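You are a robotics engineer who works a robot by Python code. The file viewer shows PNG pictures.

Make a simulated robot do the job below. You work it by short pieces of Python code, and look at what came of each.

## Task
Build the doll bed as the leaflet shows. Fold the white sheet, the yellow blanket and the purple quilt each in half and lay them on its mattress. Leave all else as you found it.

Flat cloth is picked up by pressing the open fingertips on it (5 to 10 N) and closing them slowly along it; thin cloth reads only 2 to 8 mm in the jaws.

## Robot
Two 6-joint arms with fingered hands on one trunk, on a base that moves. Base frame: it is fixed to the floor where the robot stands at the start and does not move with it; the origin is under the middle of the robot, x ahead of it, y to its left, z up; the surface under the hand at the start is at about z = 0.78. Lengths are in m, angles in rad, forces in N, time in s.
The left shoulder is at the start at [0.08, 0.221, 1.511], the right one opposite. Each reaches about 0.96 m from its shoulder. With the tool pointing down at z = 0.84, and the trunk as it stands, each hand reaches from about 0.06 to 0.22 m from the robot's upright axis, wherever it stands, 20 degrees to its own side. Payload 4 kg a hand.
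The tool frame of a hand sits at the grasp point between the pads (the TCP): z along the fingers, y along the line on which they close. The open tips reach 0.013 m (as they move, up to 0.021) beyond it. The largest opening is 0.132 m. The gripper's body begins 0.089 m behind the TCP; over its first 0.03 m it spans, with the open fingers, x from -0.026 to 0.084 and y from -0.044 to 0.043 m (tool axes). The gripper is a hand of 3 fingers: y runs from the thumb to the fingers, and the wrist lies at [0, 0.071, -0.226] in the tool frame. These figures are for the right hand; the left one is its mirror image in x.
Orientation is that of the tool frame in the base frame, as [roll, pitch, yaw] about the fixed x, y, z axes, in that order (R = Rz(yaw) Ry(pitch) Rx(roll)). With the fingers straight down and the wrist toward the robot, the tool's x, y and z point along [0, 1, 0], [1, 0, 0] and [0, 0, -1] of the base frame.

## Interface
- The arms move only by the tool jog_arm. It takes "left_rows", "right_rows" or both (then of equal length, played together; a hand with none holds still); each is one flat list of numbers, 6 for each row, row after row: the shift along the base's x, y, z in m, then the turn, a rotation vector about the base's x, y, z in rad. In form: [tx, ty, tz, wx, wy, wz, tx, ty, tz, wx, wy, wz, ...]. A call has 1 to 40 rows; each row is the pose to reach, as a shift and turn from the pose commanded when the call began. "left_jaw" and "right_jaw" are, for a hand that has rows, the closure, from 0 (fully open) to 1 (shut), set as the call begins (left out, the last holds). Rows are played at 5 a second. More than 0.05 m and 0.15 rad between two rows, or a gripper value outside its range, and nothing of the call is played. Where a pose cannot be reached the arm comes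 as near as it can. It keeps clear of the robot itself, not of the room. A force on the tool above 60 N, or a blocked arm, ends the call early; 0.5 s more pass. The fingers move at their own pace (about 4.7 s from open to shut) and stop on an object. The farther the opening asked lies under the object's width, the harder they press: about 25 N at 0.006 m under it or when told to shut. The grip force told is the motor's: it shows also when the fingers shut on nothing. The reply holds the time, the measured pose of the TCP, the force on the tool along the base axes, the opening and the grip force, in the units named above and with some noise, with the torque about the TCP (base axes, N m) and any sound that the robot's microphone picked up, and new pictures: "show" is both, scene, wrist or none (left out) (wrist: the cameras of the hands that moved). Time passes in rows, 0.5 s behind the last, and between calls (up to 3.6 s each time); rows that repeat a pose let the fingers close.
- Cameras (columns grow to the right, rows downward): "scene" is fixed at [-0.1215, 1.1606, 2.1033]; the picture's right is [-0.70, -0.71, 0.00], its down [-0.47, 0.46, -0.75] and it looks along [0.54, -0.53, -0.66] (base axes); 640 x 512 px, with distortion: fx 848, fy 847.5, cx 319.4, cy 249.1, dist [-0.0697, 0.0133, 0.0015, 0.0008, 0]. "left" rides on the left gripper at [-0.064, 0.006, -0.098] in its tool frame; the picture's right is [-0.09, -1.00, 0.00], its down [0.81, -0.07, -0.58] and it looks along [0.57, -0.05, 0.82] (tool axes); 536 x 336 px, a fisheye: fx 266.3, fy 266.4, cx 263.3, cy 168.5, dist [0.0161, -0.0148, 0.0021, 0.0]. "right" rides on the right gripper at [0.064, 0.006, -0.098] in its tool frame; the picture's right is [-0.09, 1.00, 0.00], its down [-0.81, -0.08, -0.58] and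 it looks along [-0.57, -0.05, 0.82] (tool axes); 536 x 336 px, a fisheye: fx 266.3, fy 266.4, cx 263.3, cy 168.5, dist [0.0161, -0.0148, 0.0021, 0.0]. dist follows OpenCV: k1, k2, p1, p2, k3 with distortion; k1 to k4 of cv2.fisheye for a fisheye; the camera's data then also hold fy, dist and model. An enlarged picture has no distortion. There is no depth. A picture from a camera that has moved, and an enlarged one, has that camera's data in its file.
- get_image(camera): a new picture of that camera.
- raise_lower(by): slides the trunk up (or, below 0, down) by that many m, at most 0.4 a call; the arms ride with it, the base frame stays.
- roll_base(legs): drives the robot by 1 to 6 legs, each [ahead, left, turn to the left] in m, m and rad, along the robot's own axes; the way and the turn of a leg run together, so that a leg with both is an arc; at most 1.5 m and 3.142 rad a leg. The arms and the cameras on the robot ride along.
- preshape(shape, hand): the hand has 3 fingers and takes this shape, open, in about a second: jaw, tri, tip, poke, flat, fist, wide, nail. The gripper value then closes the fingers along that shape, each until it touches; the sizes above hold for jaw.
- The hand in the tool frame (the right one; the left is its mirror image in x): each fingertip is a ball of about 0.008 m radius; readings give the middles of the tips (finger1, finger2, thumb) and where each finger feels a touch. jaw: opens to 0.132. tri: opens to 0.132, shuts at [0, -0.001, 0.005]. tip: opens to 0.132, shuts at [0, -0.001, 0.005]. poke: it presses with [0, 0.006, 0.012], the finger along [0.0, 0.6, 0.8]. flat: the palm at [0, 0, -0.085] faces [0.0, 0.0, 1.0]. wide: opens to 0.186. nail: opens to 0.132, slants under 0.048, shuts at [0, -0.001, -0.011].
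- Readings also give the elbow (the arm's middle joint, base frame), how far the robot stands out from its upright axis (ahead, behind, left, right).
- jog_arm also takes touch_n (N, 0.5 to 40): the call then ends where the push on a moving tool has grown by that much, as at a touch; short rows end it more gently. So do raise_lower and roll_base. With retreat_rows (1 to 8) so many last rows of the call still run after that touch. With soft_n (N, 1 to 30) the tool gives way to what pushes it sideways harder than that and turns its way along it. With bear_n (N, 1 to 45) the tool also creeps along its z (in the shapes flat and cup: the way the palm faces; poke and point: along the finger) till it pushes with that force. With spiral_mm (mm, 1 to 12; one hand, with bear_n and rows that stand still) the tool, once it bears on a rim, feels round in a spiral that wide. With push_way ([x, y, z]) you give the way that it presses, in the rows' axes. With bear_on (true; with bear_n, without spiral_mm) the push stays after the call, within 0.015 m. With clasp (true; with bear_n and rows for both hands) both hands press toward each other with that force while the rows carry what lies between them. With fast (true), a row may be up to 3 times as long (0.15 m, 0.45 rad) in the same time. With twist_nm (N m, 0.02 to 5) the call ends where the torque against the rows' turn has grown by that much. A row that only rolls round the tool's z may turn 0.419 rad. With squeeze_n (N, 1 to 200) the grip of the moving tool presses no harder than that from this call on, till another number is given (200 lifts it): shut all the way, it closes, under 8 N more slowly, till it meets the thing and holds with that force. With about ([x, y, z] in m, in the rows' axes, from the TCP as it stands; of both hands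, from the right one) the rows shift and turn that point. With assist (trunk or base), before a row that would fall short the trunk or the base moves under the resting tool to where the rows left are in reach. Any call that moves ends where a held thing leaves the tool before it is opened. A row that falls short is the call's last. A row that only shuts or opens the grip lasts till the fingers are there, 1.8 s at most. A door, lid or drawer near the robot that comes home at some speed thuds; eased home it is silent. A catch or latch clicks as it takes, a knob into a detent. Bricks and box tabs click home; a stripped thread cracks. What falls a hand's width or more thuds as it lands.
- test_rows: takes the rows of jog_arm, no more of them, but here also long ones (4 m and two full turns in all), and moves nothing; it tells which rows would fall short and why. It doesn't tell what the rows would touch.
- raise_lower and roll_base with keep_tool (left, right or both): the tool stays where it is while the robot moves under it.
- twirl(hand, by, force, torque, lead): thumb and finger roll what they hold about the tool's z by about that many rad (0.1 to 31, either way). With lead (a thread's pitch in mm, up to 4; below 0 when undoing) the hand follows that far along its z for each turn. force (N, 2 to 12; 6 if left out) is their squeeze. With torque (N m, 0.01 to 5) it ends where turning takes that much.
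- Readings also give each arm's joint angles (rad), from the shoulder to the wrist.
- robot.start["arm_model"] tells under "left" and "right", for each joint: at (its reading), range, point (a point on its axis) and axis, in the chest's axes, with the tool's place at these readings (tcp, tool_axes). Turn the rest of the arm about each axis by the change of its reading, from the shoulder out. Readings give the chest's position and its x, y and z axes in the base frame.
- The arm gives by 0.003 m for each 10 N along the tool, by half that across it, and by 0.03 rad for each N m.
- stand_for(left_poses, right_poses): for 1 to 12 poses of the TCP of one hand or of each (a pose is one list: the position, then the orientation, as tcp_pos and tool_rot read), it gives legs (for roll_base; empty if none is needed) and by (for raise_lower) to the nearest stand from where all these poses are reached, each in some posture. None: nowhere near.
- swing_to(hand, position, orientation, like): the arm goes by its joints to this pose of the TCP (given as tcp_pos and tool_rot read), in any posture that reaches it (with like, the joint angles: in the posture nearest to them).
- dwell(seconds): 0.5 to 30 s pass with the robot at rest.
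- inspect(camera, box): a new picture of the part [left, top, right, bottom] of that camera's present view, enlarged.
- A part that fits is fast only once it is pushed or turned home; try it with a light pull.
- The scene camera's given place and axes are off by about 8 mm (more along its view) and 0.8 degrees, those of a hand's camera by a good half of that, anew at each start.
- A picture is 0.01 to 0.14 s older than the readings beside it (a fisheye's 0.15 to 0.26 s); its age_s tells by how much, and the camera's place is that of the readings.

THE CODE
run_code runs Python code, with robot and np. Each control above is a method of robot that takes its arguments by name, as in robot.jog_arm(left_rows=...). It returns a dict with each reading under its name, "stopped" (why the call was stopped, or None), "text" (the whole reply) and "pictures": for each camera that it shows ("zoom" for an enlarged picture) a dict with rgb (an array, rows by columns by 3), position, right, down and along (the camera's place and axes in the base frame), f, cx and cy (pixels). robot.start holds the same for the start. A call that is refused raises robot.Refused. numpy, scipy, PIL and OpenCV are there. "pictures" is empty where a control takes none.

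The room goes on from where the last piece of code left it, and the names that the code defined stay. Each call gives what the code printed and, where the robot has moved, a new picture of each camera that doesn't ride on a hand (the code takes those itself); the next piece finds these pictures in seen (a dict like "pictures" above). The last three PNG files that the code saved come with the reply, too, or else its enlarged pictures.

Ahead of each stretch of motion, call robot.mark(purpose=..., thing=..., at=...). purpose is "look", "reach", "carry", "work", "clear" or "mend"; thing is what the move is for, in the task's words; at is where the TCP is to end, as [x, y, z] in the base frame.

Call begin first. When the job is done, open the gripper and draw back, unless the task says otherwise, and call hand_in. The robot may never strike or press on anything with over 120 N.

Request:
begin()

```text
The code runs in /workdir/runs/start0.
time_s: 0.0
left_tcp_pos: [0.7282, 0.2221, 0.9798]
left_tool_rot: [2.642, -0.001, 1.573]
left_wrist_force: [0.0, 0.0, 0.0]
left_ft_torque: [0.0, 0.0, 0.0]
left_finger_gap: 0.1319
left_finger_force: 0.0
left_shape: jaw
left_fingertips: [[-0.0125, 0.0738, 0.0045], [0.0117, 0.0738, 0.0056], [-0.0002, -0.0748, 0.0037]]
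left_joint angles: [0.0, 0.639, 0.0, 0.991, -0.002, -1.826, 0.002]
left_elbow: [0.334, 0.221, 1.232]
right_tcp_pos: [0.6716, -0.1204, 1.0067]
right_tool_rot: [-3.138, 0.0, 1.571]
right_wrist_force: [0.0, 0.0, 0.0]
right_ft_torque: [0.0, 0.0, 0.0]
right_finger_gap: 0.1319
right_finger_force: 0.0
right_shape: jaw
right_fingertips: [[0.0119, 0.0743, 0.0045], [-0.012, 0.0737, 0.0043], [-0.0002, -0.0752, 0.0046]]
right_joint angles: [-0.15, 1.044, 0.0, 0.281, 0.106, -2.014, 0.162]
right_elbow: [0.419, -0.169, 1.355]
trunk travel left (down, up): [-0.763, 0.077]
robot x, y, heading: [0.0008, 0.0027, 0.006]
stands out: [0.81, 0.29, 0.29, 0.3]
chest position: [0.0059, 0.0005, 1.5106]
chest axes: [[1.0, 0.0, -0.0039], [0.0, 1.0, -0.0003], [0.0039, 0.0003, 1.0]]
at 0 s; pictures: scene
```

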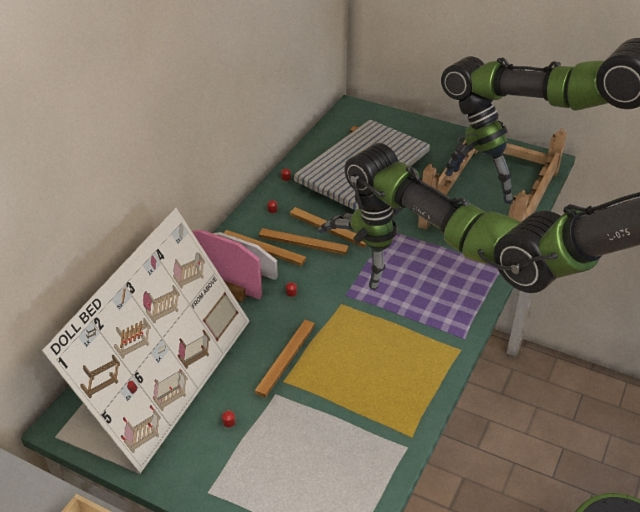

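```python
from PIL import Image
import os
print(robot.start.keys())
def save(img,name):
    Image.fromarray(np.asarray(img).astype(np.uint8)).save(name)
r=robot.inspect(camera="scene",box=[35,200,260,480])
print(r['text'])
z=r['pictures']['zoom']; print(z['rgb'].shape, {k:v for k,v in z.items() if k!='rgb'})
save(z['rgb'],'leaf.png')
r=robot.get_image(camera="left"); save(r['pictures']['left']['rgb'],'l.png'); L0=r['pictures']['left']
r=robot.get_image(camera="right"); save(r['pictures']['right']['rgb'],'r.png'); R0=r['pictures']['right']
print({k:v for k,v in L0.items() if k!='rgb'})
```

```text
dict_keys(['stopped', 'text', 'time_s', 'left_tcp_pos', 'left_tool_rot', 'left_wrist_force', 'left_ft_torque', 'left_finger_gap', 'left_finger_force', 'left_shape', 'left_fingertips', 'left_joint angles', 'left_elbow', 'right_tcp_pos', 'right_tool_rot', 'right_wrist_force', 'right_ft_torque', 'right_finger_gap', 'right_finger_force', 'right_shape', 'right_fingertips', 'right_joint angles', 'right_elbow', 'trunk travel left (down, up)', 'robot x, y, heading', 'stands out', 'chest position', 'chest axes', 'pictures', 'arm_model'])
1.81 times; it has an f, cx and cy of its own
(512, 640, 3) {'position': array([-0.1215,  1.1606,  2.1033]), 'right': array([-0.7014, -0.7128,  0.    ]), 'down': array([-0.4681,  0.4606, -0.7542]), 'along': array([ 0.5376, -0.5289, -0.6567]), 'f': 1531.7, 'cx': 608.3, 'cy': 89.7, 'age_s': 0.089}
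{'position': array([0.6867, 0.1581, 1.0682]), 'right': array([-0.8741, -0.0938, -0.4766]), 'down': array([-0.343 ,  0.8139,  0.469 ]), 'along': array([ 0.3439,  0.5734, -0.7436]), 'f': 266.3, 'cx': 263.3, 'cy': 168.5, 'fy': 266.4, 'dist': array([ 0.0161, -0.0148,  0.0021,  0.    ]), 'model': 'fisheye', 'age_s': 0.184}
at 0 s; pictures: leaf.png, l.png, r.png
```

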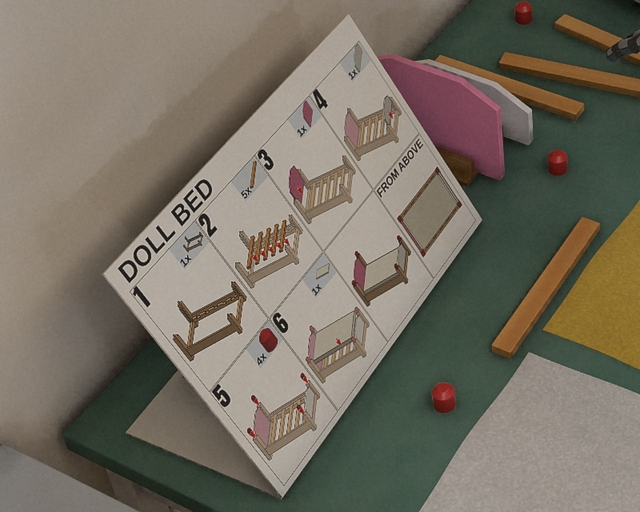

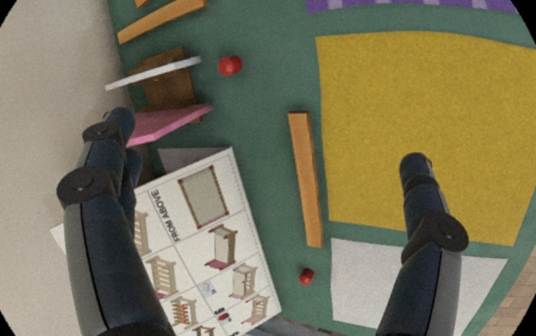

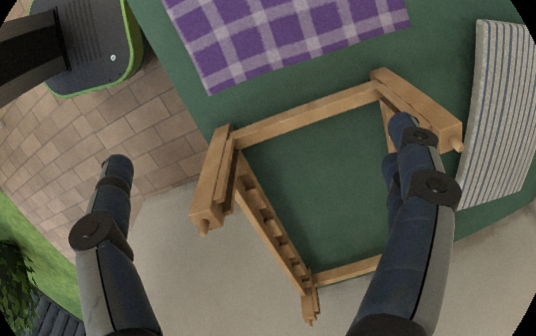

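```python
import cv2
def zoom(cam,box,name=None,scale=1):
    r=robot.inspect(camera=cam,box=[int(b) for b in box])
    z=r['pictures']['zoom']
    if name:
        im=z['rgb']
        if scale!=1: im=cv2.resize(im,None,fx=scale,fy=scale,interpolation=cv2.INTER_CUBIC)
        save(im,name)
    return z
zA=zoom('scene',[40,300,160,410],'a.png',1.6)
zB=zoom('scene',[120,215,240,325],'b.png',1.6)
zC=zoom('scene',[90,360,210,470],'c.png',1.6)
```

```text
at 0 s; pictures: a.png, b.png, c.png
```

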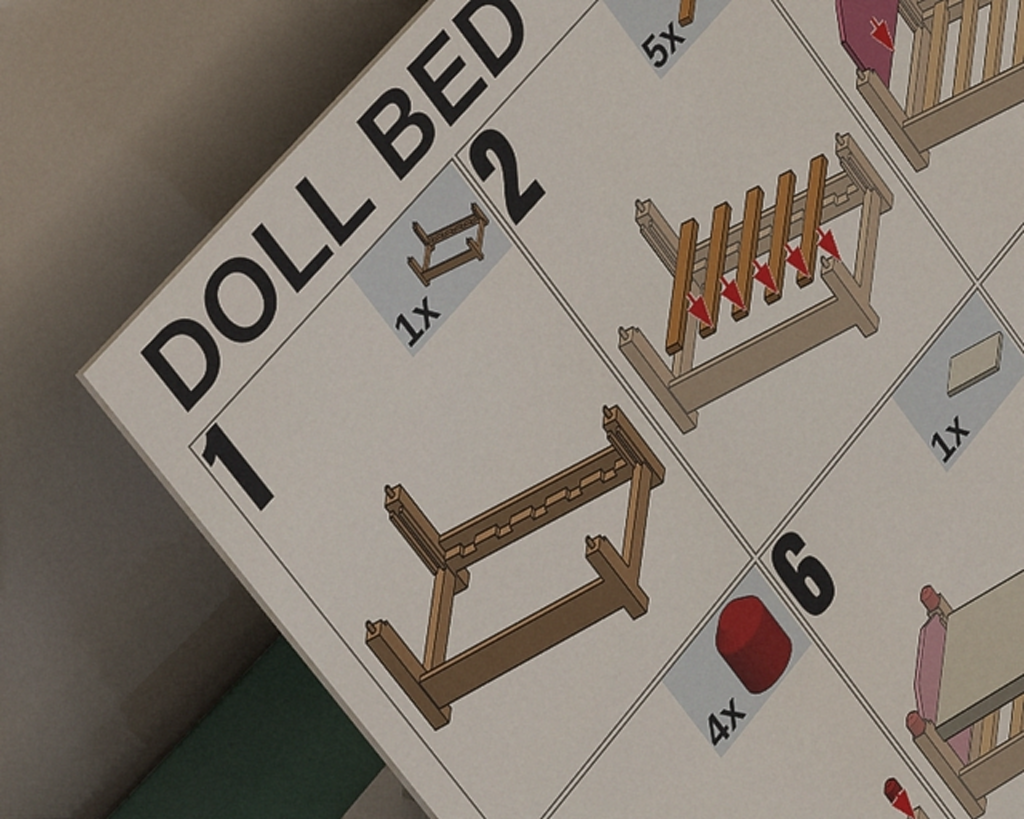

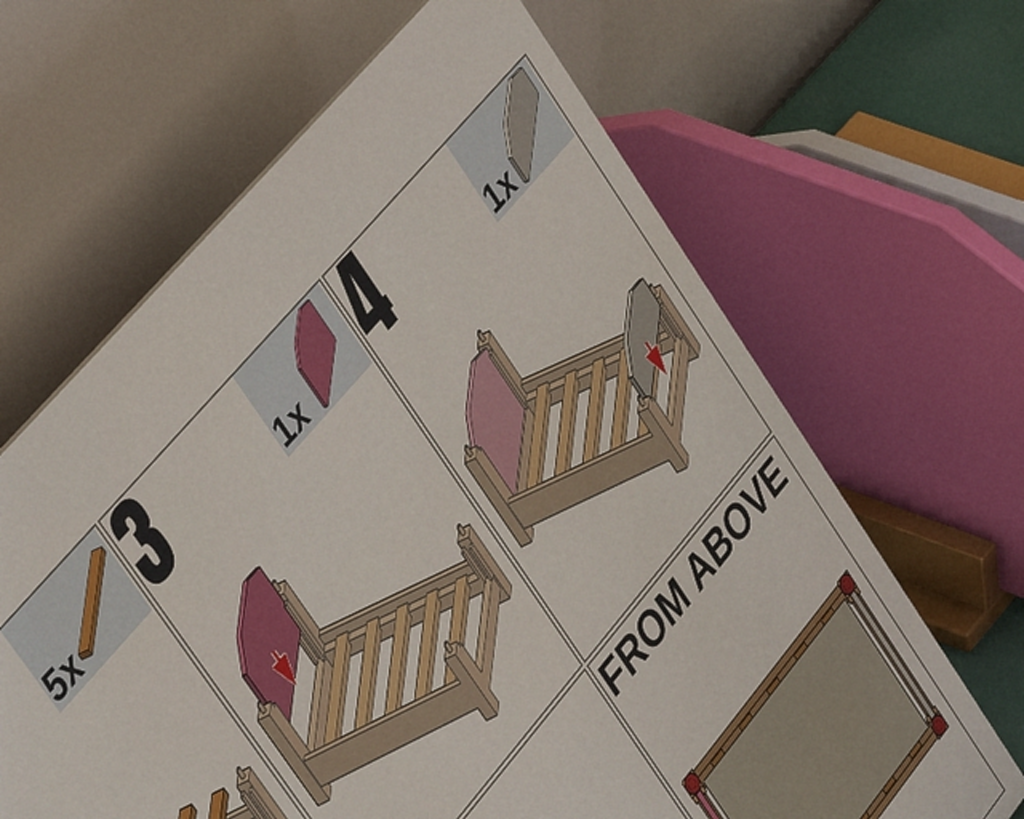

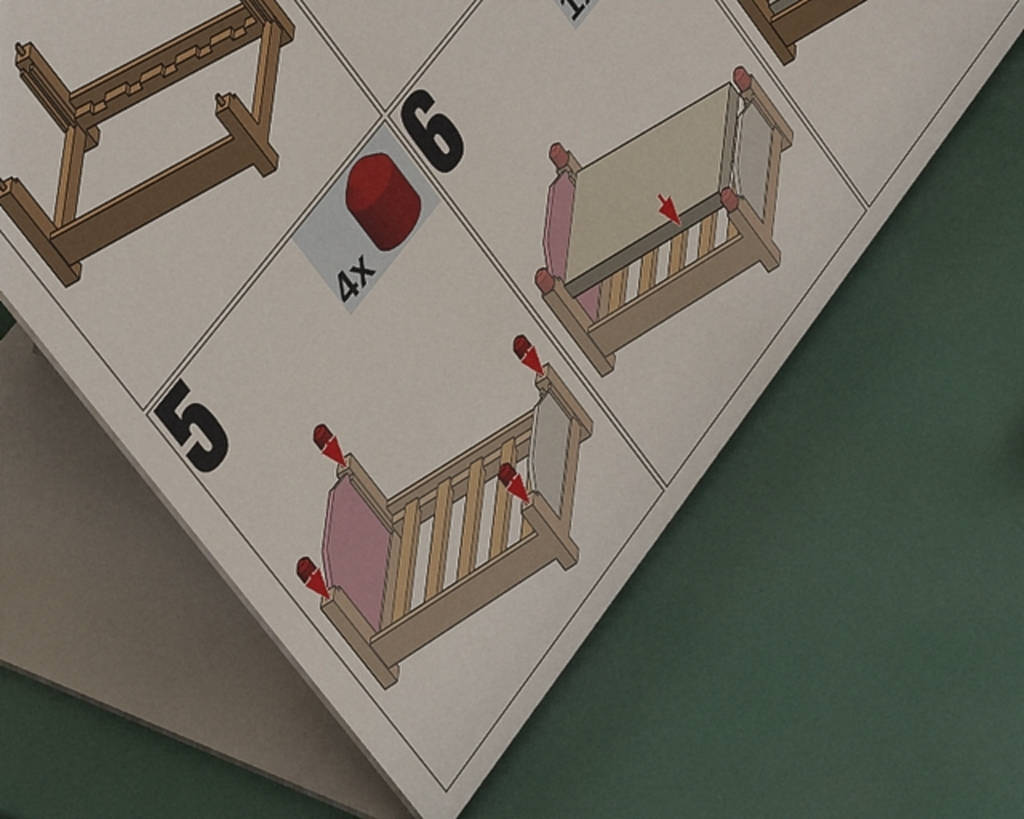

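```python
zA=zoom('scene',[150,280,260,390],'a.png',1.6)
zB=zoom('scene',[400,110,590,260],'b.png',1.8)
zC=zoom('scene',[190,110,440,310],'c.png',1.8)
```

```text
at 0 s; pictures: a.png, b.png, c.png
```

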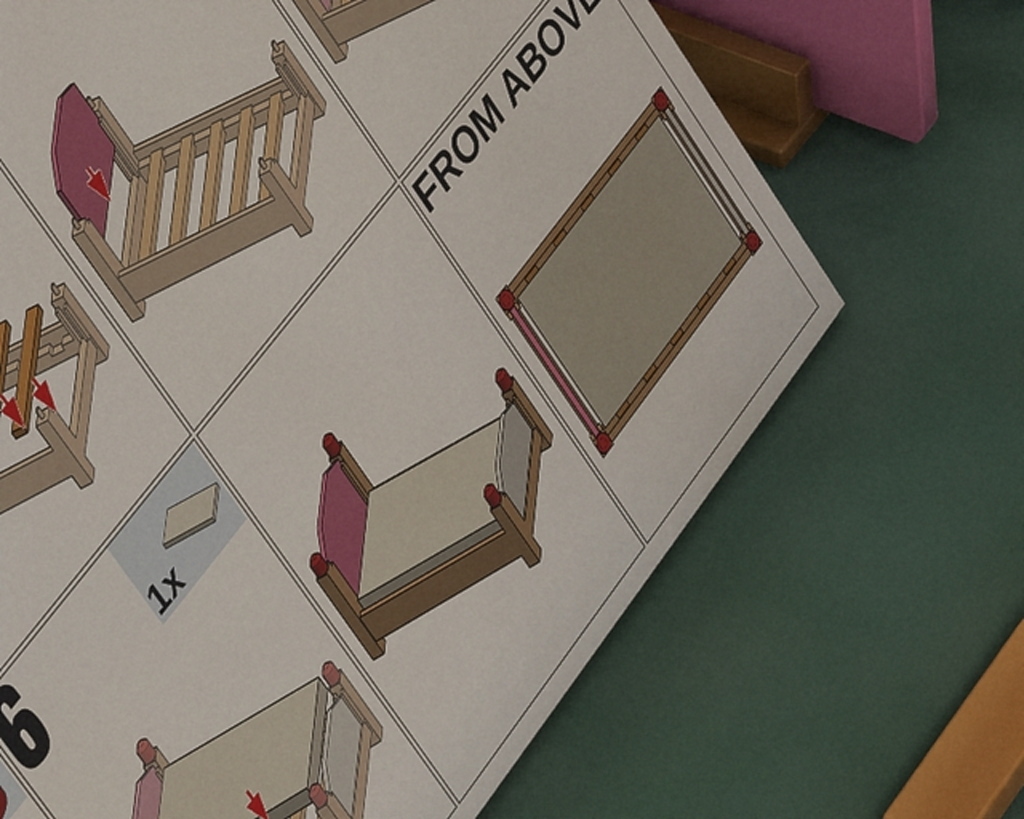

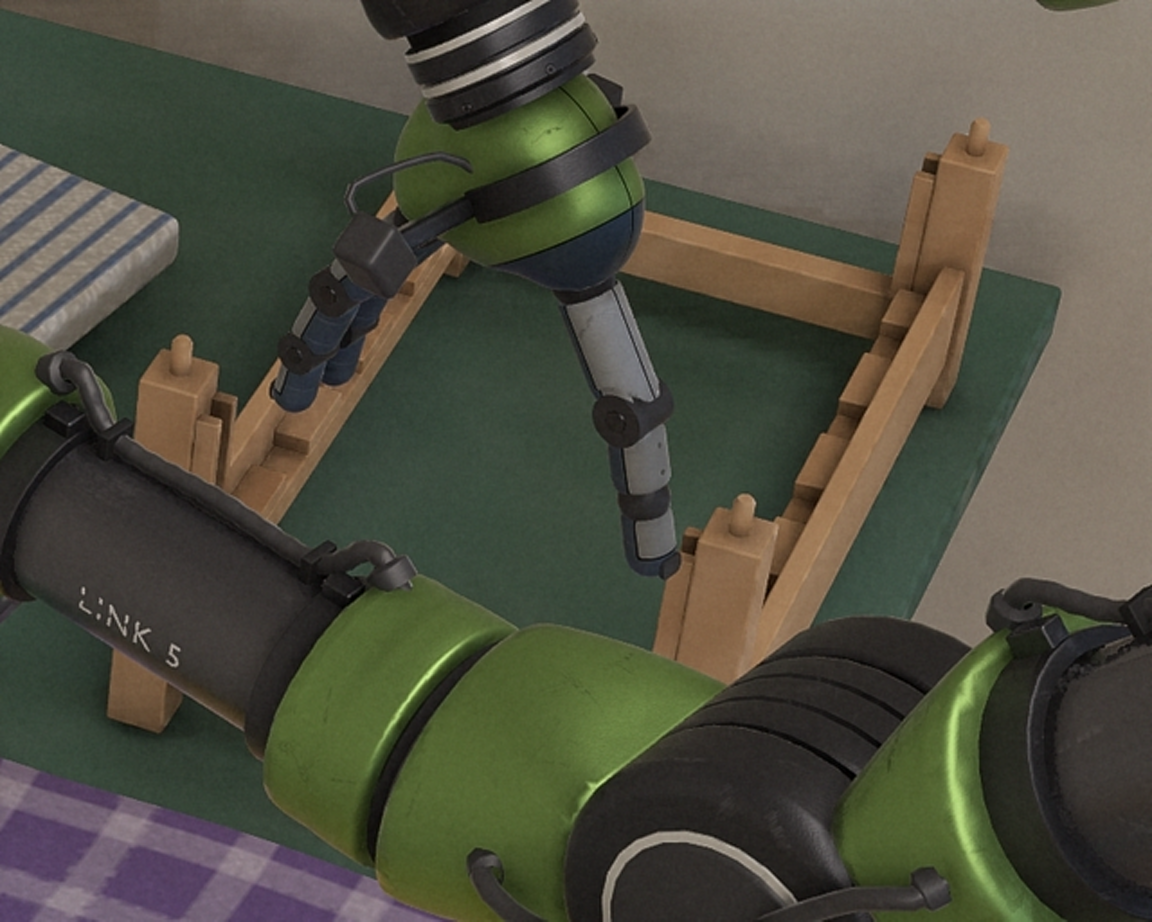

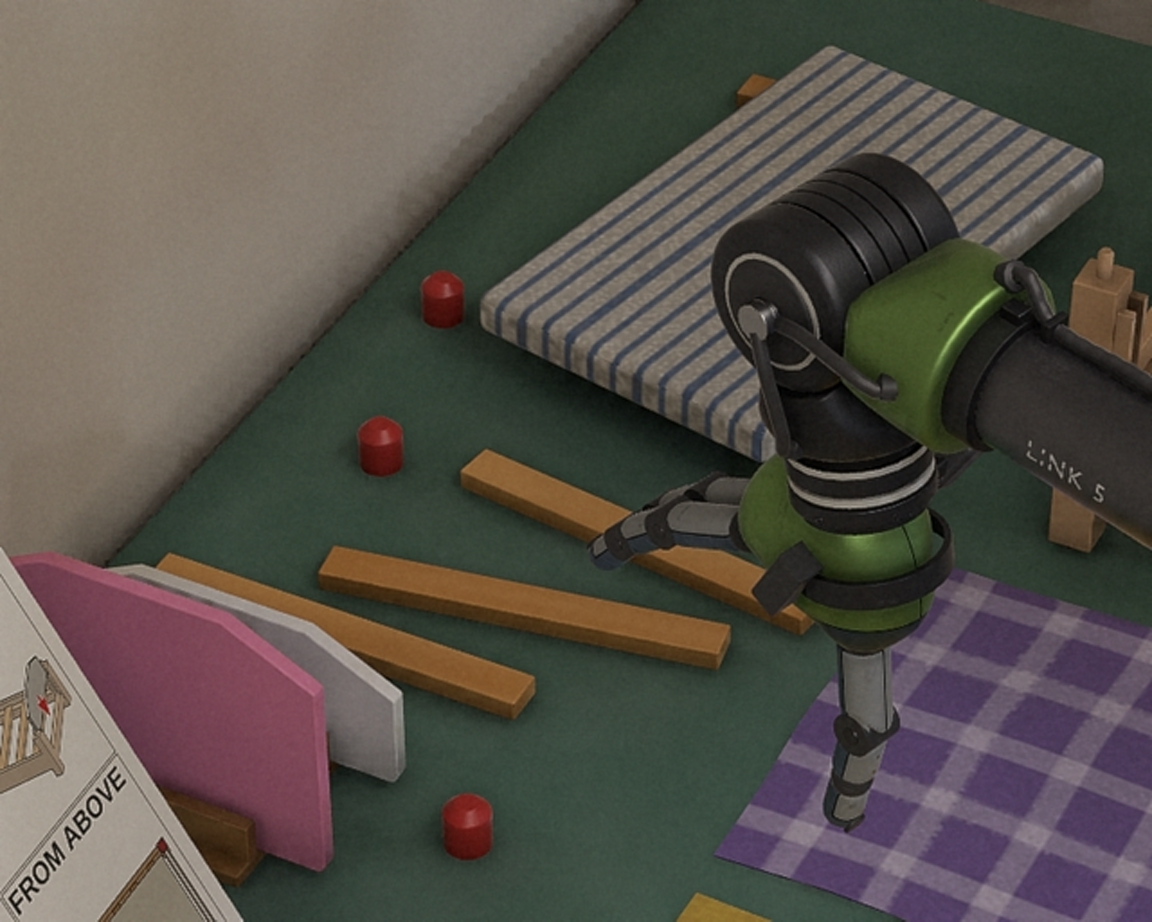

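```python
from scipy.spatial.transform import Rotation as Rot
S0=robot.get_image(camera='scene')['pictures']['scene']
print({k:v for k,v in S0.items() if k!='rgb'})
def camR(c): 
    M=np.array([c['right'],c['down'],c['along']],float)
    U,_,Vt=np.linalg.svd(M); return U@Vt
def Kof(c): return np.array([[c['f'],0,c['cx']],[0,c.get('fy',c['f']),c['cy']],[0,0,1]],float)
def ray(c,uv):
    uv=np.array(uv,float).reshape(-1,1,2)
    if c.get('model')=='fisheye':
        n=cv2.fisheye.undistortPoints(uv,Kof(c),np.array(c['dist'],float))
    elif 'dist' in c:
        n=cv2.undistortPoints(uv,Kof(c),np.array(c['dist'],float))
    else:
        n=cv2.undistortPoints(uv,Kof(c),np.zeros(5))
    n=n.reshape(-1,2)
    d=np.c_[n,np.ones(len(n))]@camR(c)
    return d/np.linalg.norm(d,axis=1)[:,None]
def onz(c,uv,z):
    d=ray(c,uv); p=np.array(c['position'])
    return (p+d*((z-p[2])/d[:,2])[:,None]).squeeze()
def proj(c,P):
    P=np.array(P,float).reshape(-1,3)
    Q=(P-np.array(c['position']))@camR(c).T
    if c.get('model')=='fisheye':
        r=np.hypot(Q[:,0],Q[:,1]); th=np.arctan2(r,Q[:,2]); k=c['dist']
        td=th*(1+k[0]*th**2+k[1]*th**4+k[2]*th**6+k[3]*th**8)
        s=td/np.maximum(r,1e-12)
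        return np.c_[c['f']*Q[:,0]*s+c['cx'],c['fy']*Q[:,1]*s+c['cy']].squeeze()
    uv,_=cv2.projectPoints(Q,np.zeros(3),np.zeros(3),Kof(c),np.array(c.get('dist',np.zeros(5)),float))
    return uv.squeeze()
def tri(obs):
    A=np.zeros((3,3));b=np.zeros(3)
    for c,uv in obs:
        d=ray(c,uv)[0];M=np.eye(3)-np.outer(d,d);A+=M;b+=M@np.array(c['position'])
    P=np.linalg.solve(A,b)
    res=[np.linalg.norm(np.cross(P-np.array(c['position']),ray(c,uv)[0])) for c,uv in obs]
    return P,np.round(res,4)
np.set_printoptions(precision=4,suppress=True,linewidth=160)
def ortho(c,x0,x1,y0,y1,z,ppm=1000):
    # picture up = +x, picture right = -y
    xs=np.arange(x1,x0,-1/ppm); ys=np.arange(y1,y0,-1/ppm)
    X,Y=np.meshgrid(xs,ys,indexing='ij')
    uv=proj(c,np.c_[X.ravel(),Y.ravel(),np.full(X.size,z)]).reshape(len(xs),len(ys),2).astype(np.float32)
    return cv2.remap(c['rgb'],uv[...,0],uv[...,1],cv2.INTER_CUBIC)
def grid(im,x0,x1,y0,y1,ppm,step=0.1):
    im=im.copy()
    for x in np.arange(np.ceil(x0/step)*step,x1,step):
        r=int(round((x1-x)*ppm)); cv2.line(im,(0,r),(im.shape[1],r),(0,255,255),1); cv2.putText(im,f'{x:.2f}',(2,r-2),0,0.4,(255,255,0),1)
    for y in np.arange(np.ceil(y0/step)*step,y1,step):
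        r=int(round((y1-y)*ppm)); cv2.line(im,(r,0),(r,im.shape[0]),(0,255,255),1); cv2.putText(im,f'{y:.2f}',(r+2,12),0,0.4,(255,255,0),1)
    return im
o=ortho(S0,0.3,1.3,-0.7,1.0,0.78,800)
save(grid(o,0.3,1.3,-0.7,1.0,800),'a.png')
save(cv2.resize(R0['rgb'],None,fx=2.2,fy=2.2,interpolation=cv2.INTER_CUBIC),'b.png')
save(cv2.resize(L0['rgb'],None,fx=2.2,fy=2.2,interpolation=cv2.INTER_CUBIC),'c.png')
print(robot.start['arm_model'])
```

```text
{'position': array([-0.1215,  1.1606,  2.1033]), 'right': array([-0.7014, -0.7128,  0.    ]), 'down': array([-0.4681,  0.4606, -0.7542]), 'along': array([ 0.5376, -0.5289, -0.6567]), 'f': 848.0, 'cx': 319.4, 'cy': 249.1, 'fy': 847.5, 'dist': array([-0.0697,  0.0133,  0.0015,  0.0008,  0.    ]), 'model': 'radial', 'age_s': 0.089}
{'left': {'at': [0.0007, 0.63879, 0.0, 0.991, -0.00157, -1.82561, 0.00122], 'range': [[-1.8675, 1.8675], [-1.15192, 2.16421], [0.0, 0.0], [0.03491, 2.56563], [-2.86234, 2.86234], [-2.00713, 2.00713], [-3.00197, 3.00197]], 'point': [[0.0736, 0.2203, 0.1041], [0.0741, 0.2204, 0.0005], [0.1415, 0.2205, -0.0896], [0.3292, 0.2206, -0.2769], [0.4408, 0.2207, -0.3079], [0.6729, 0.2209, -0.2933], [0.6596, 0.221, -0.362]], 'axis': [[-0.0039, -0.0003, 1.0], [0.0007, -1.0, -0.0003], [0.0, 0.0, 0.0], [0.0007, -1.0, -0.0003], [-0.998, -0.0007, -0.0629], [0.0008, -1.0, -0.0019], [0.1907, -0.0017, 0.9816]], 'slides': [False, False, False, False, False, False, False], 'tcp': [0.7205, 0.2215, -0.5249], 'tool_axes': [[-0.0021, 1.0, 0.0021], [0.8746, 0.0008, 0.4849], [0.4849, 0.0029, -0.8746]]}, 'right': {'at': [-0.15097, 1.04458, 0.0, 0.28013, 0.10699, -2.01446, 0.16197], 'range': [[-1.8675, 1.8675], [-1.15192, 2.16421], [0.0, 0.0], [0.03491, 2.56563], [-2.86234, 2.86234], [-2.00713, 2.00713], [-3.00197, 3.00197]], 'point':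 [[0.0736, -0.2213, 0.104], [0.0741, -0.2213, 0.0004], [0.1704, -0.2066, -0.0558], [0.4141, -0.1696, -0.1538], [0.5101, -0.155, -0.2169], [0.7333, -0.1211, -0.2726], [0.6886, -0.1211, -0.3265]], 'axis': [[0.0039, 0.0003, -1.0], [0.1504, -0.9886, 0.0003], [0.0, 0.0, 0.0], [0.1504, -0.9886, 0.0003], [0.9598, 0.1459, -0.2397], [0.1242, -0.9869, -0.1034], [-0.6392, 0.0001, -0.769]], 'slides': [False, False, False, False, False, False, False], 'tcp': [0.6637, -0.121, -0.4986], 'tool_axes': [[-0.0002, 1.0, 0.0003], [1.0, 0.0002, 0.0046], [0.0046, 0.0003, -1.0]]}}
at 0 s; pictures: a.png, b.png, c.png
```

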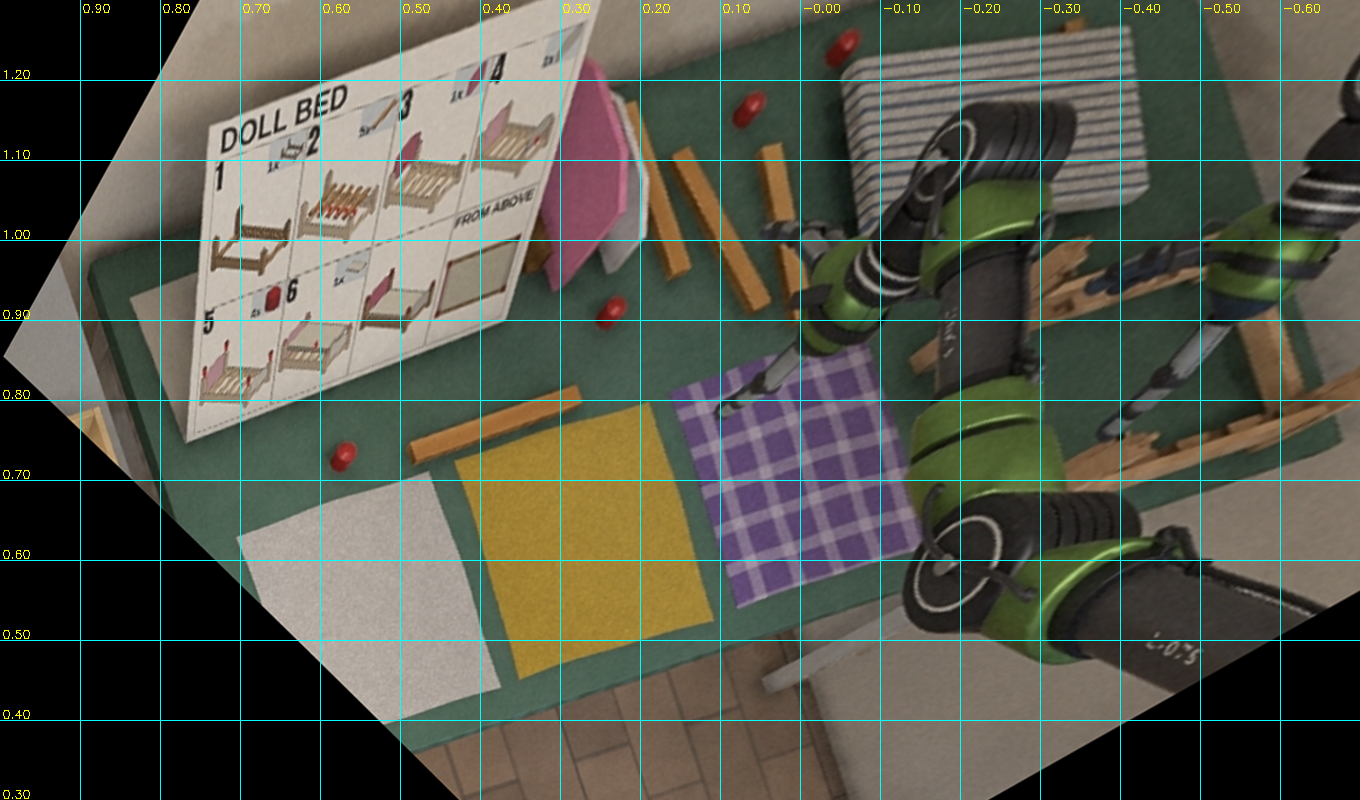

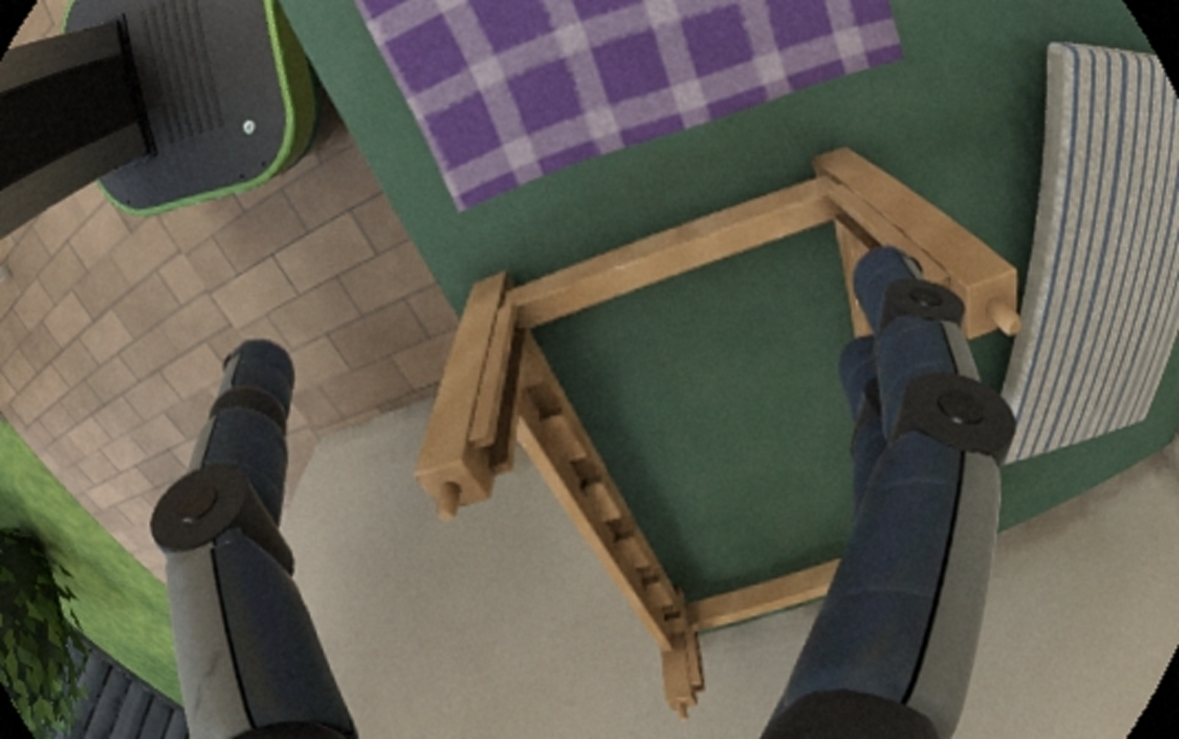

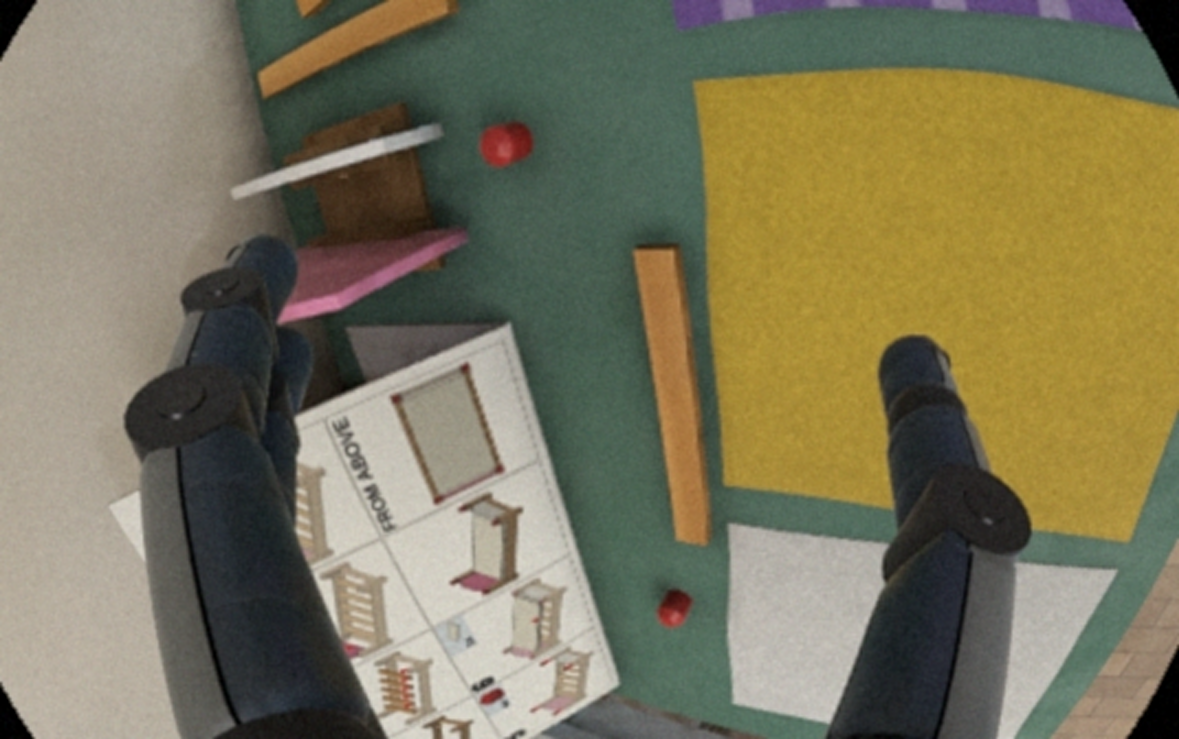

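```python
def up(z,s=2): return cv2.resize(z['rgb'],None,fx=s,fy=s,interpolation=cv2.INTER_CUBIC)
zr1=zoom('right',[170,100,290,260],'a.png',2.4)
zr2=zoom('right',[340,0,536,240],'b.png',2.4)
zr3=zoom('right',[230,160,400,336],'c.png',2.4)
for z in (zr1,zr2,zr3): print(z['rgb'].shape,{k:v for k,v in z.items() if k!='rgb'})
```

```text
(536, 536, 3) {'position': array([ 0.6774, -0.0565,  1.1052]), 'right': array([ 0.9956, -0.0933, -0.0024]), 'down': array([-0.0748, -0.8136,  0.5766]), 'along': array([-0.0558, -0.5739, -0.817 ]), 'f': 828.7, 'cx': 381.9, 'cy': 226.8, 'age_s': 0.189}
(536, 536, 3) {'position': array([ 0.6774, -0.0565,  1.1052]), 'right': array([ 0.9956, -0.0933, -0.0024]), 'down': array([-0.0748, -0.8136,  0.5766]), 'along': array([-0.0558, -0.5739, -0.817 ]), 'f': 206.7, 'cx': 92.5, 'cy': 443.1, 'age_s': 0.189}
(536, 536, 3) {'position': array([ 0.6774, -0.0565,  1.1052]), 'right': array([ 0.9956, -0.0933, -0.0024]), 'down': array([-0.0748, -0.8136,  0.5766]), 'along': array([-0.0558, -0.5739, -0.817 ]), 'f': 634.2, 'cx': 104.0, 'cy': 22.0, 'age_s': 0.189}
at 0 s; pictures: a.png, b.png, c.png
```

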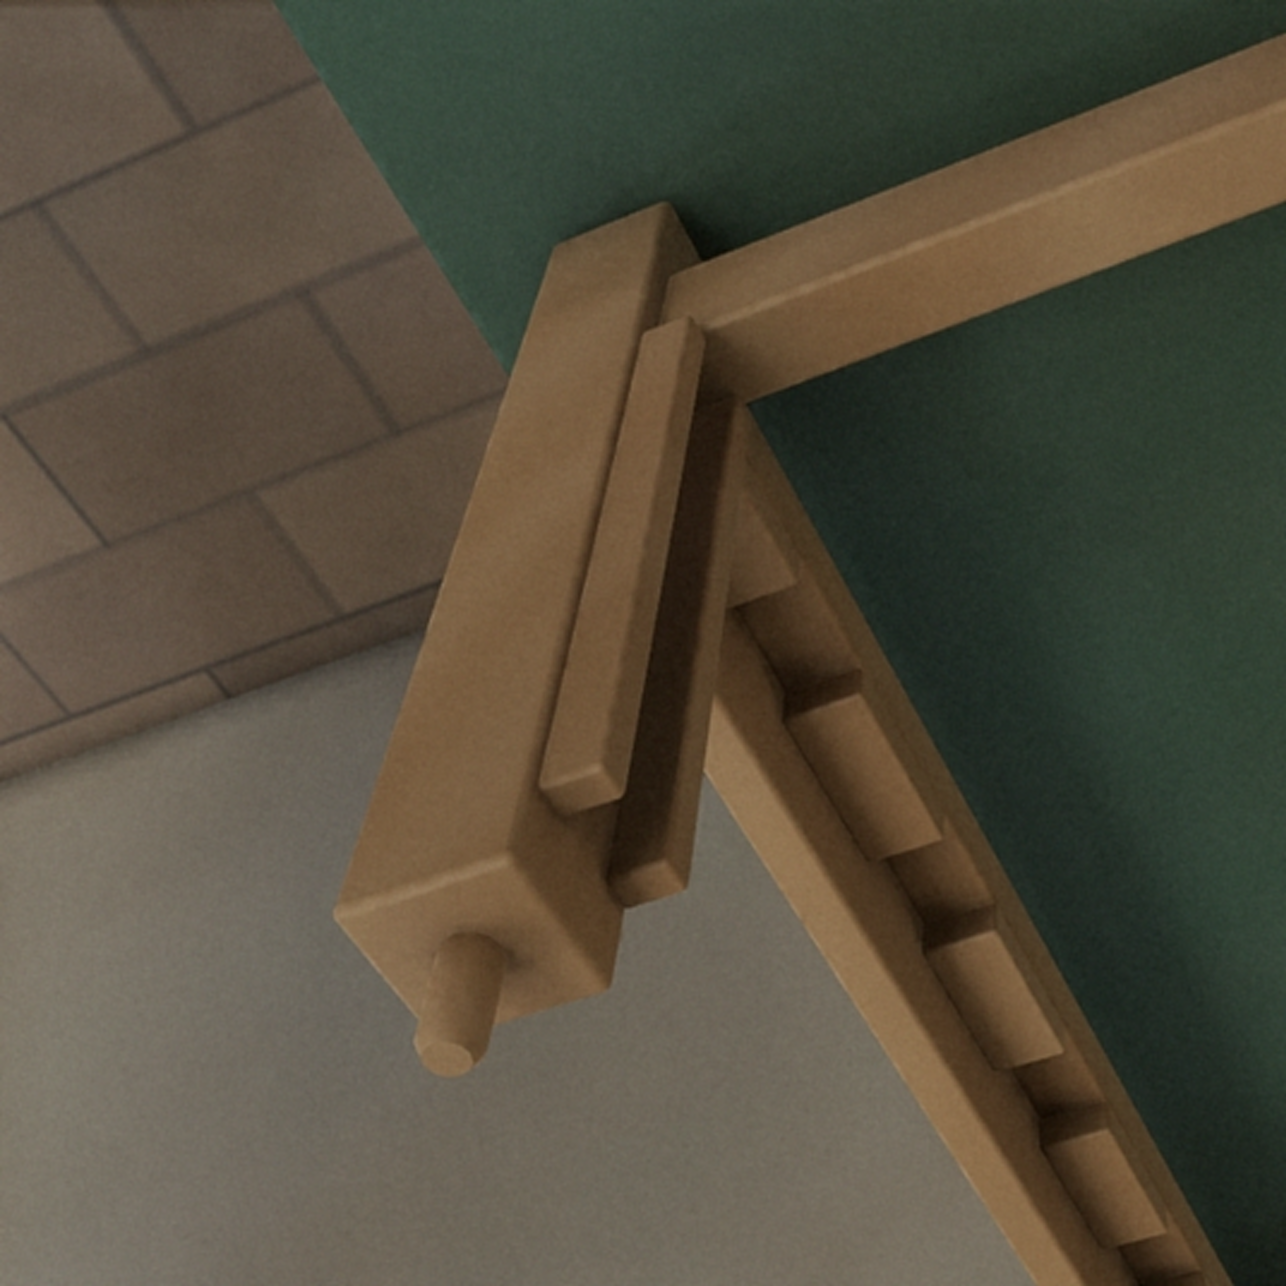

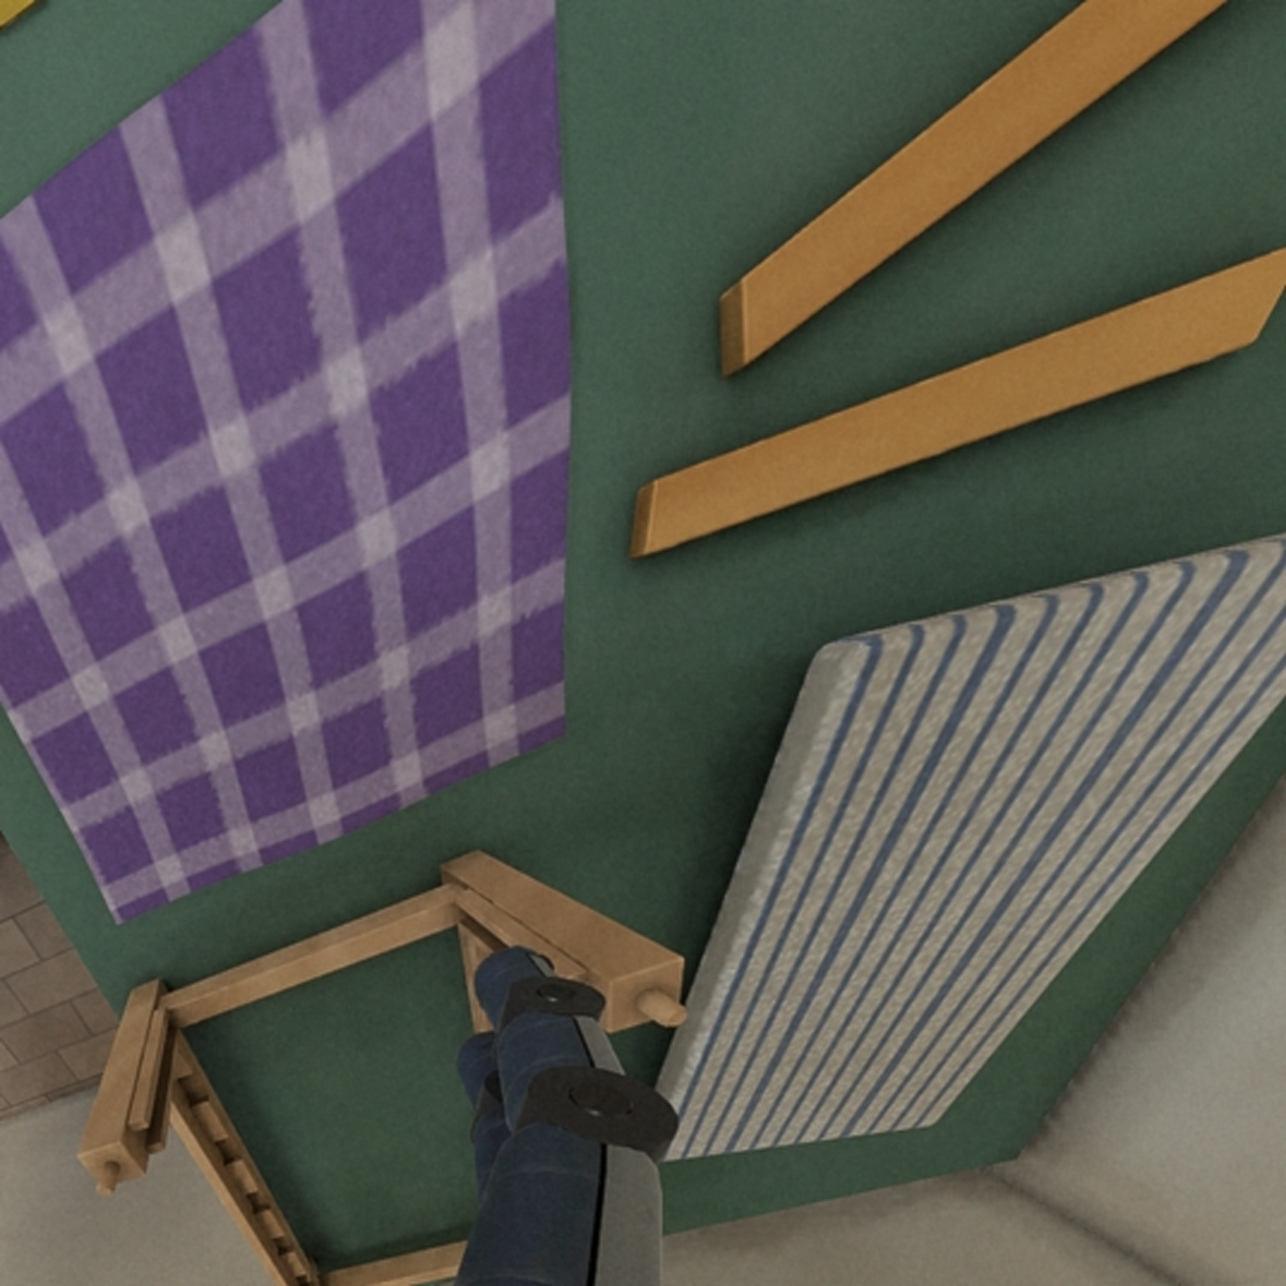

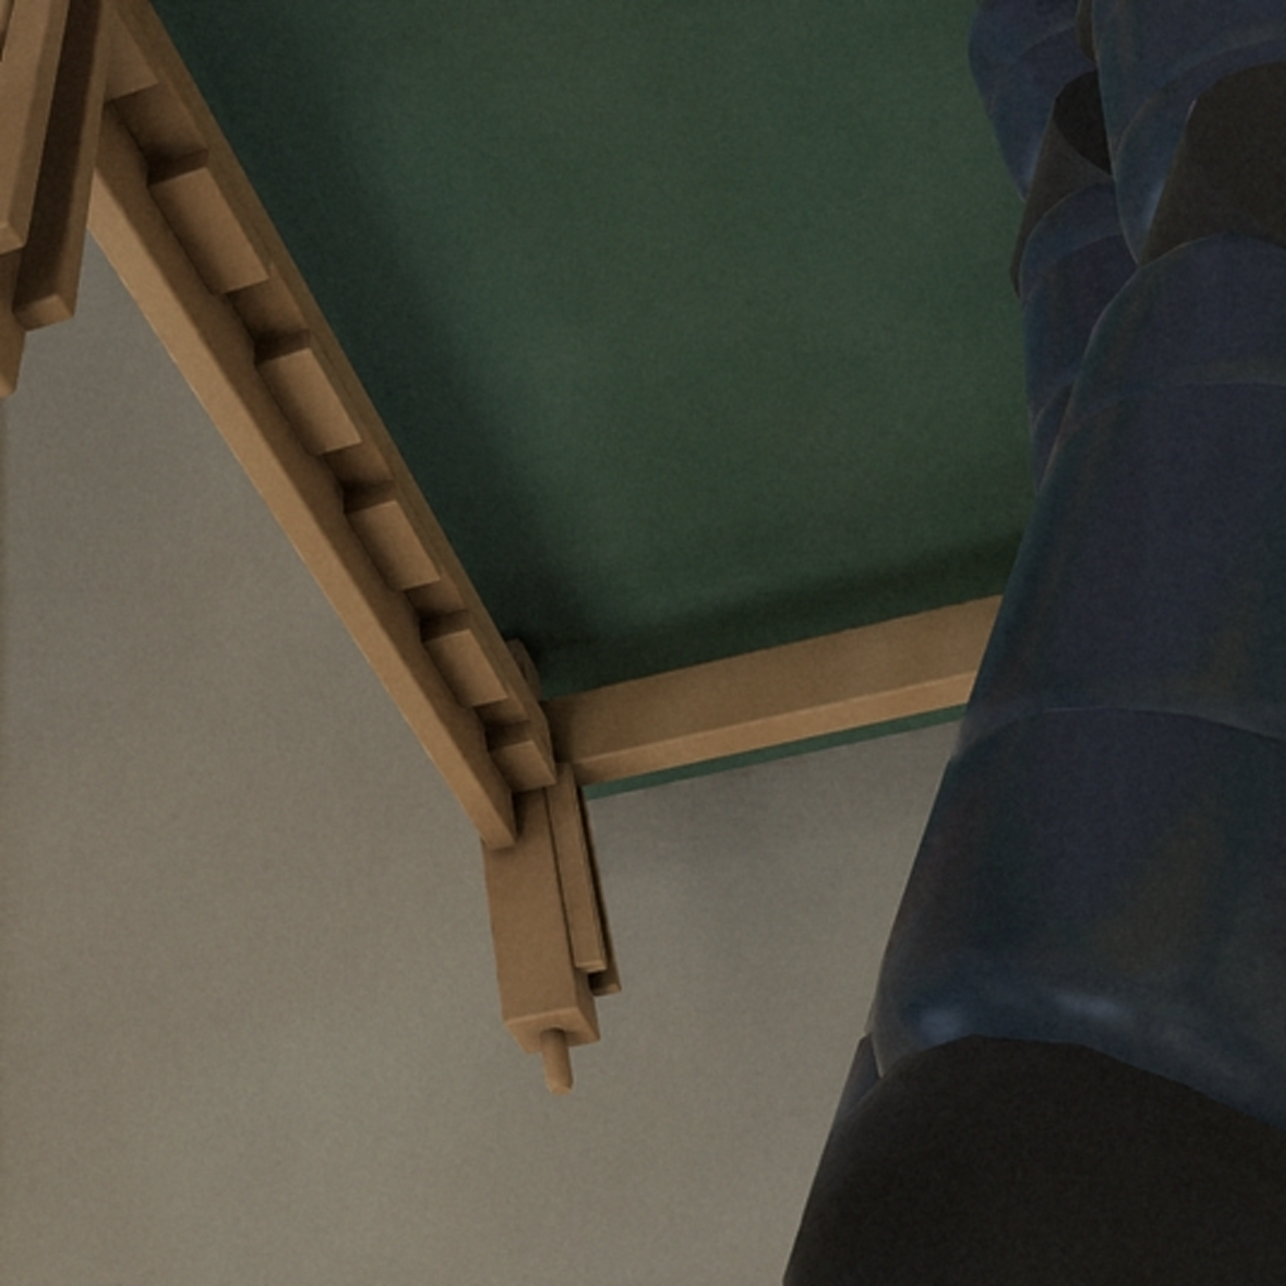

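```python
zs1=zoom('scene',[400,110,590,260])
zs2=zoom('scene',[190,110,440,310])
def px(p,s): return (np.array(p,float)+0.5)/s-0.5
# peg tips
print('peg NL',tri([(zs1,px((745,497),1.8)),(zr1,px((445,1057),2.4))]))
print('peg FL',tri([(zs1,px((182,338),1.8)),(zr2,px((680,1016),2.4))]))
print('peg NR',tri([(zs1,px((981,120),1.8)),(zr3,px((560,1090),2.4))]))
print('foot FL',tri([(zs1,px((108,719),1.8)),(zr2,px((478,851),2.4))]))
print('foot FL2',tri([(zs1,px((160,731),1.8)),(zr2,px((441,866),2.4))]))
print('purple corner',tri([(zs2,px((950,568),1.8)),(zr2,px((564,735),2.4))]))
print('slat corner',tri([(zs2,px((718,668),1.8)),(zr2,px((721,298),2.4))]))
print('slat corner',tri([(zs2,px((730,626),1.8)),(zr2,px((745,367),2.4))]))
print('slat corner',tri([(zs2,px((487,450),1.8)),(zr2,px((1258,340),2.4))]))
print('mat corner',tri([(zs2,px((831,45),1.8)),(zr2,px((938,1123),2.4))]))
print('mat corner',tri([(zs2,px((1103,160),1.8)),(zr2,px((662,1160),2.4))]))
zm=zoom('scene',[270,100,440,236],'a.png',2)
zm2=zoom('right',[440,0,536,130],'b.png',2.4)
zl=zoom('left',[90,0,260,170],'c.png',2.4)
```

```text
peg NL (array([ 0.6203, -0.1965,  0.9835]), array([0.0009, 0.0009]))
peg FL (array([ 0.8598, -0.1763,  0.9339]), array([0.0089, 0.0089]))
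peg NR (array([ 0.7218, -0.5244,  0.9401]), array([0.0095, 0.0095]))
foot FL (array([ 0.8396, -0.1374,  0.7773]), array([0.0115, 0.0115]))
foot FL2 (array([ 0.8149, -0.1412,  0.7846]), array([0.0117, 0.0117]))
purple corner (array([ 0.8695, -0.0826,  0.776 ]), array([0.0054, 0.0054]))
slat corner (array([0.8966, 0.0616, 0.7716]), array([0.0106, 0.0106]))
slat corner (array([0.9094, 0.0403, 0.7794]), array([0.0104, 0.0104]))
slat corner (array([1.1136, 0.0268, 0.7742]), array([0.0077, 0.0077]))
mat corner (array([ 1.2527, -0.3952,  0.791 ]), array([0.0017, 0.0017]))
mat corner (array([ 1.0955, -0.4766,  0.7422]), array([0.0018, 0.0018]))
at 0 s; pictures: a.png, b.png, c.png
```

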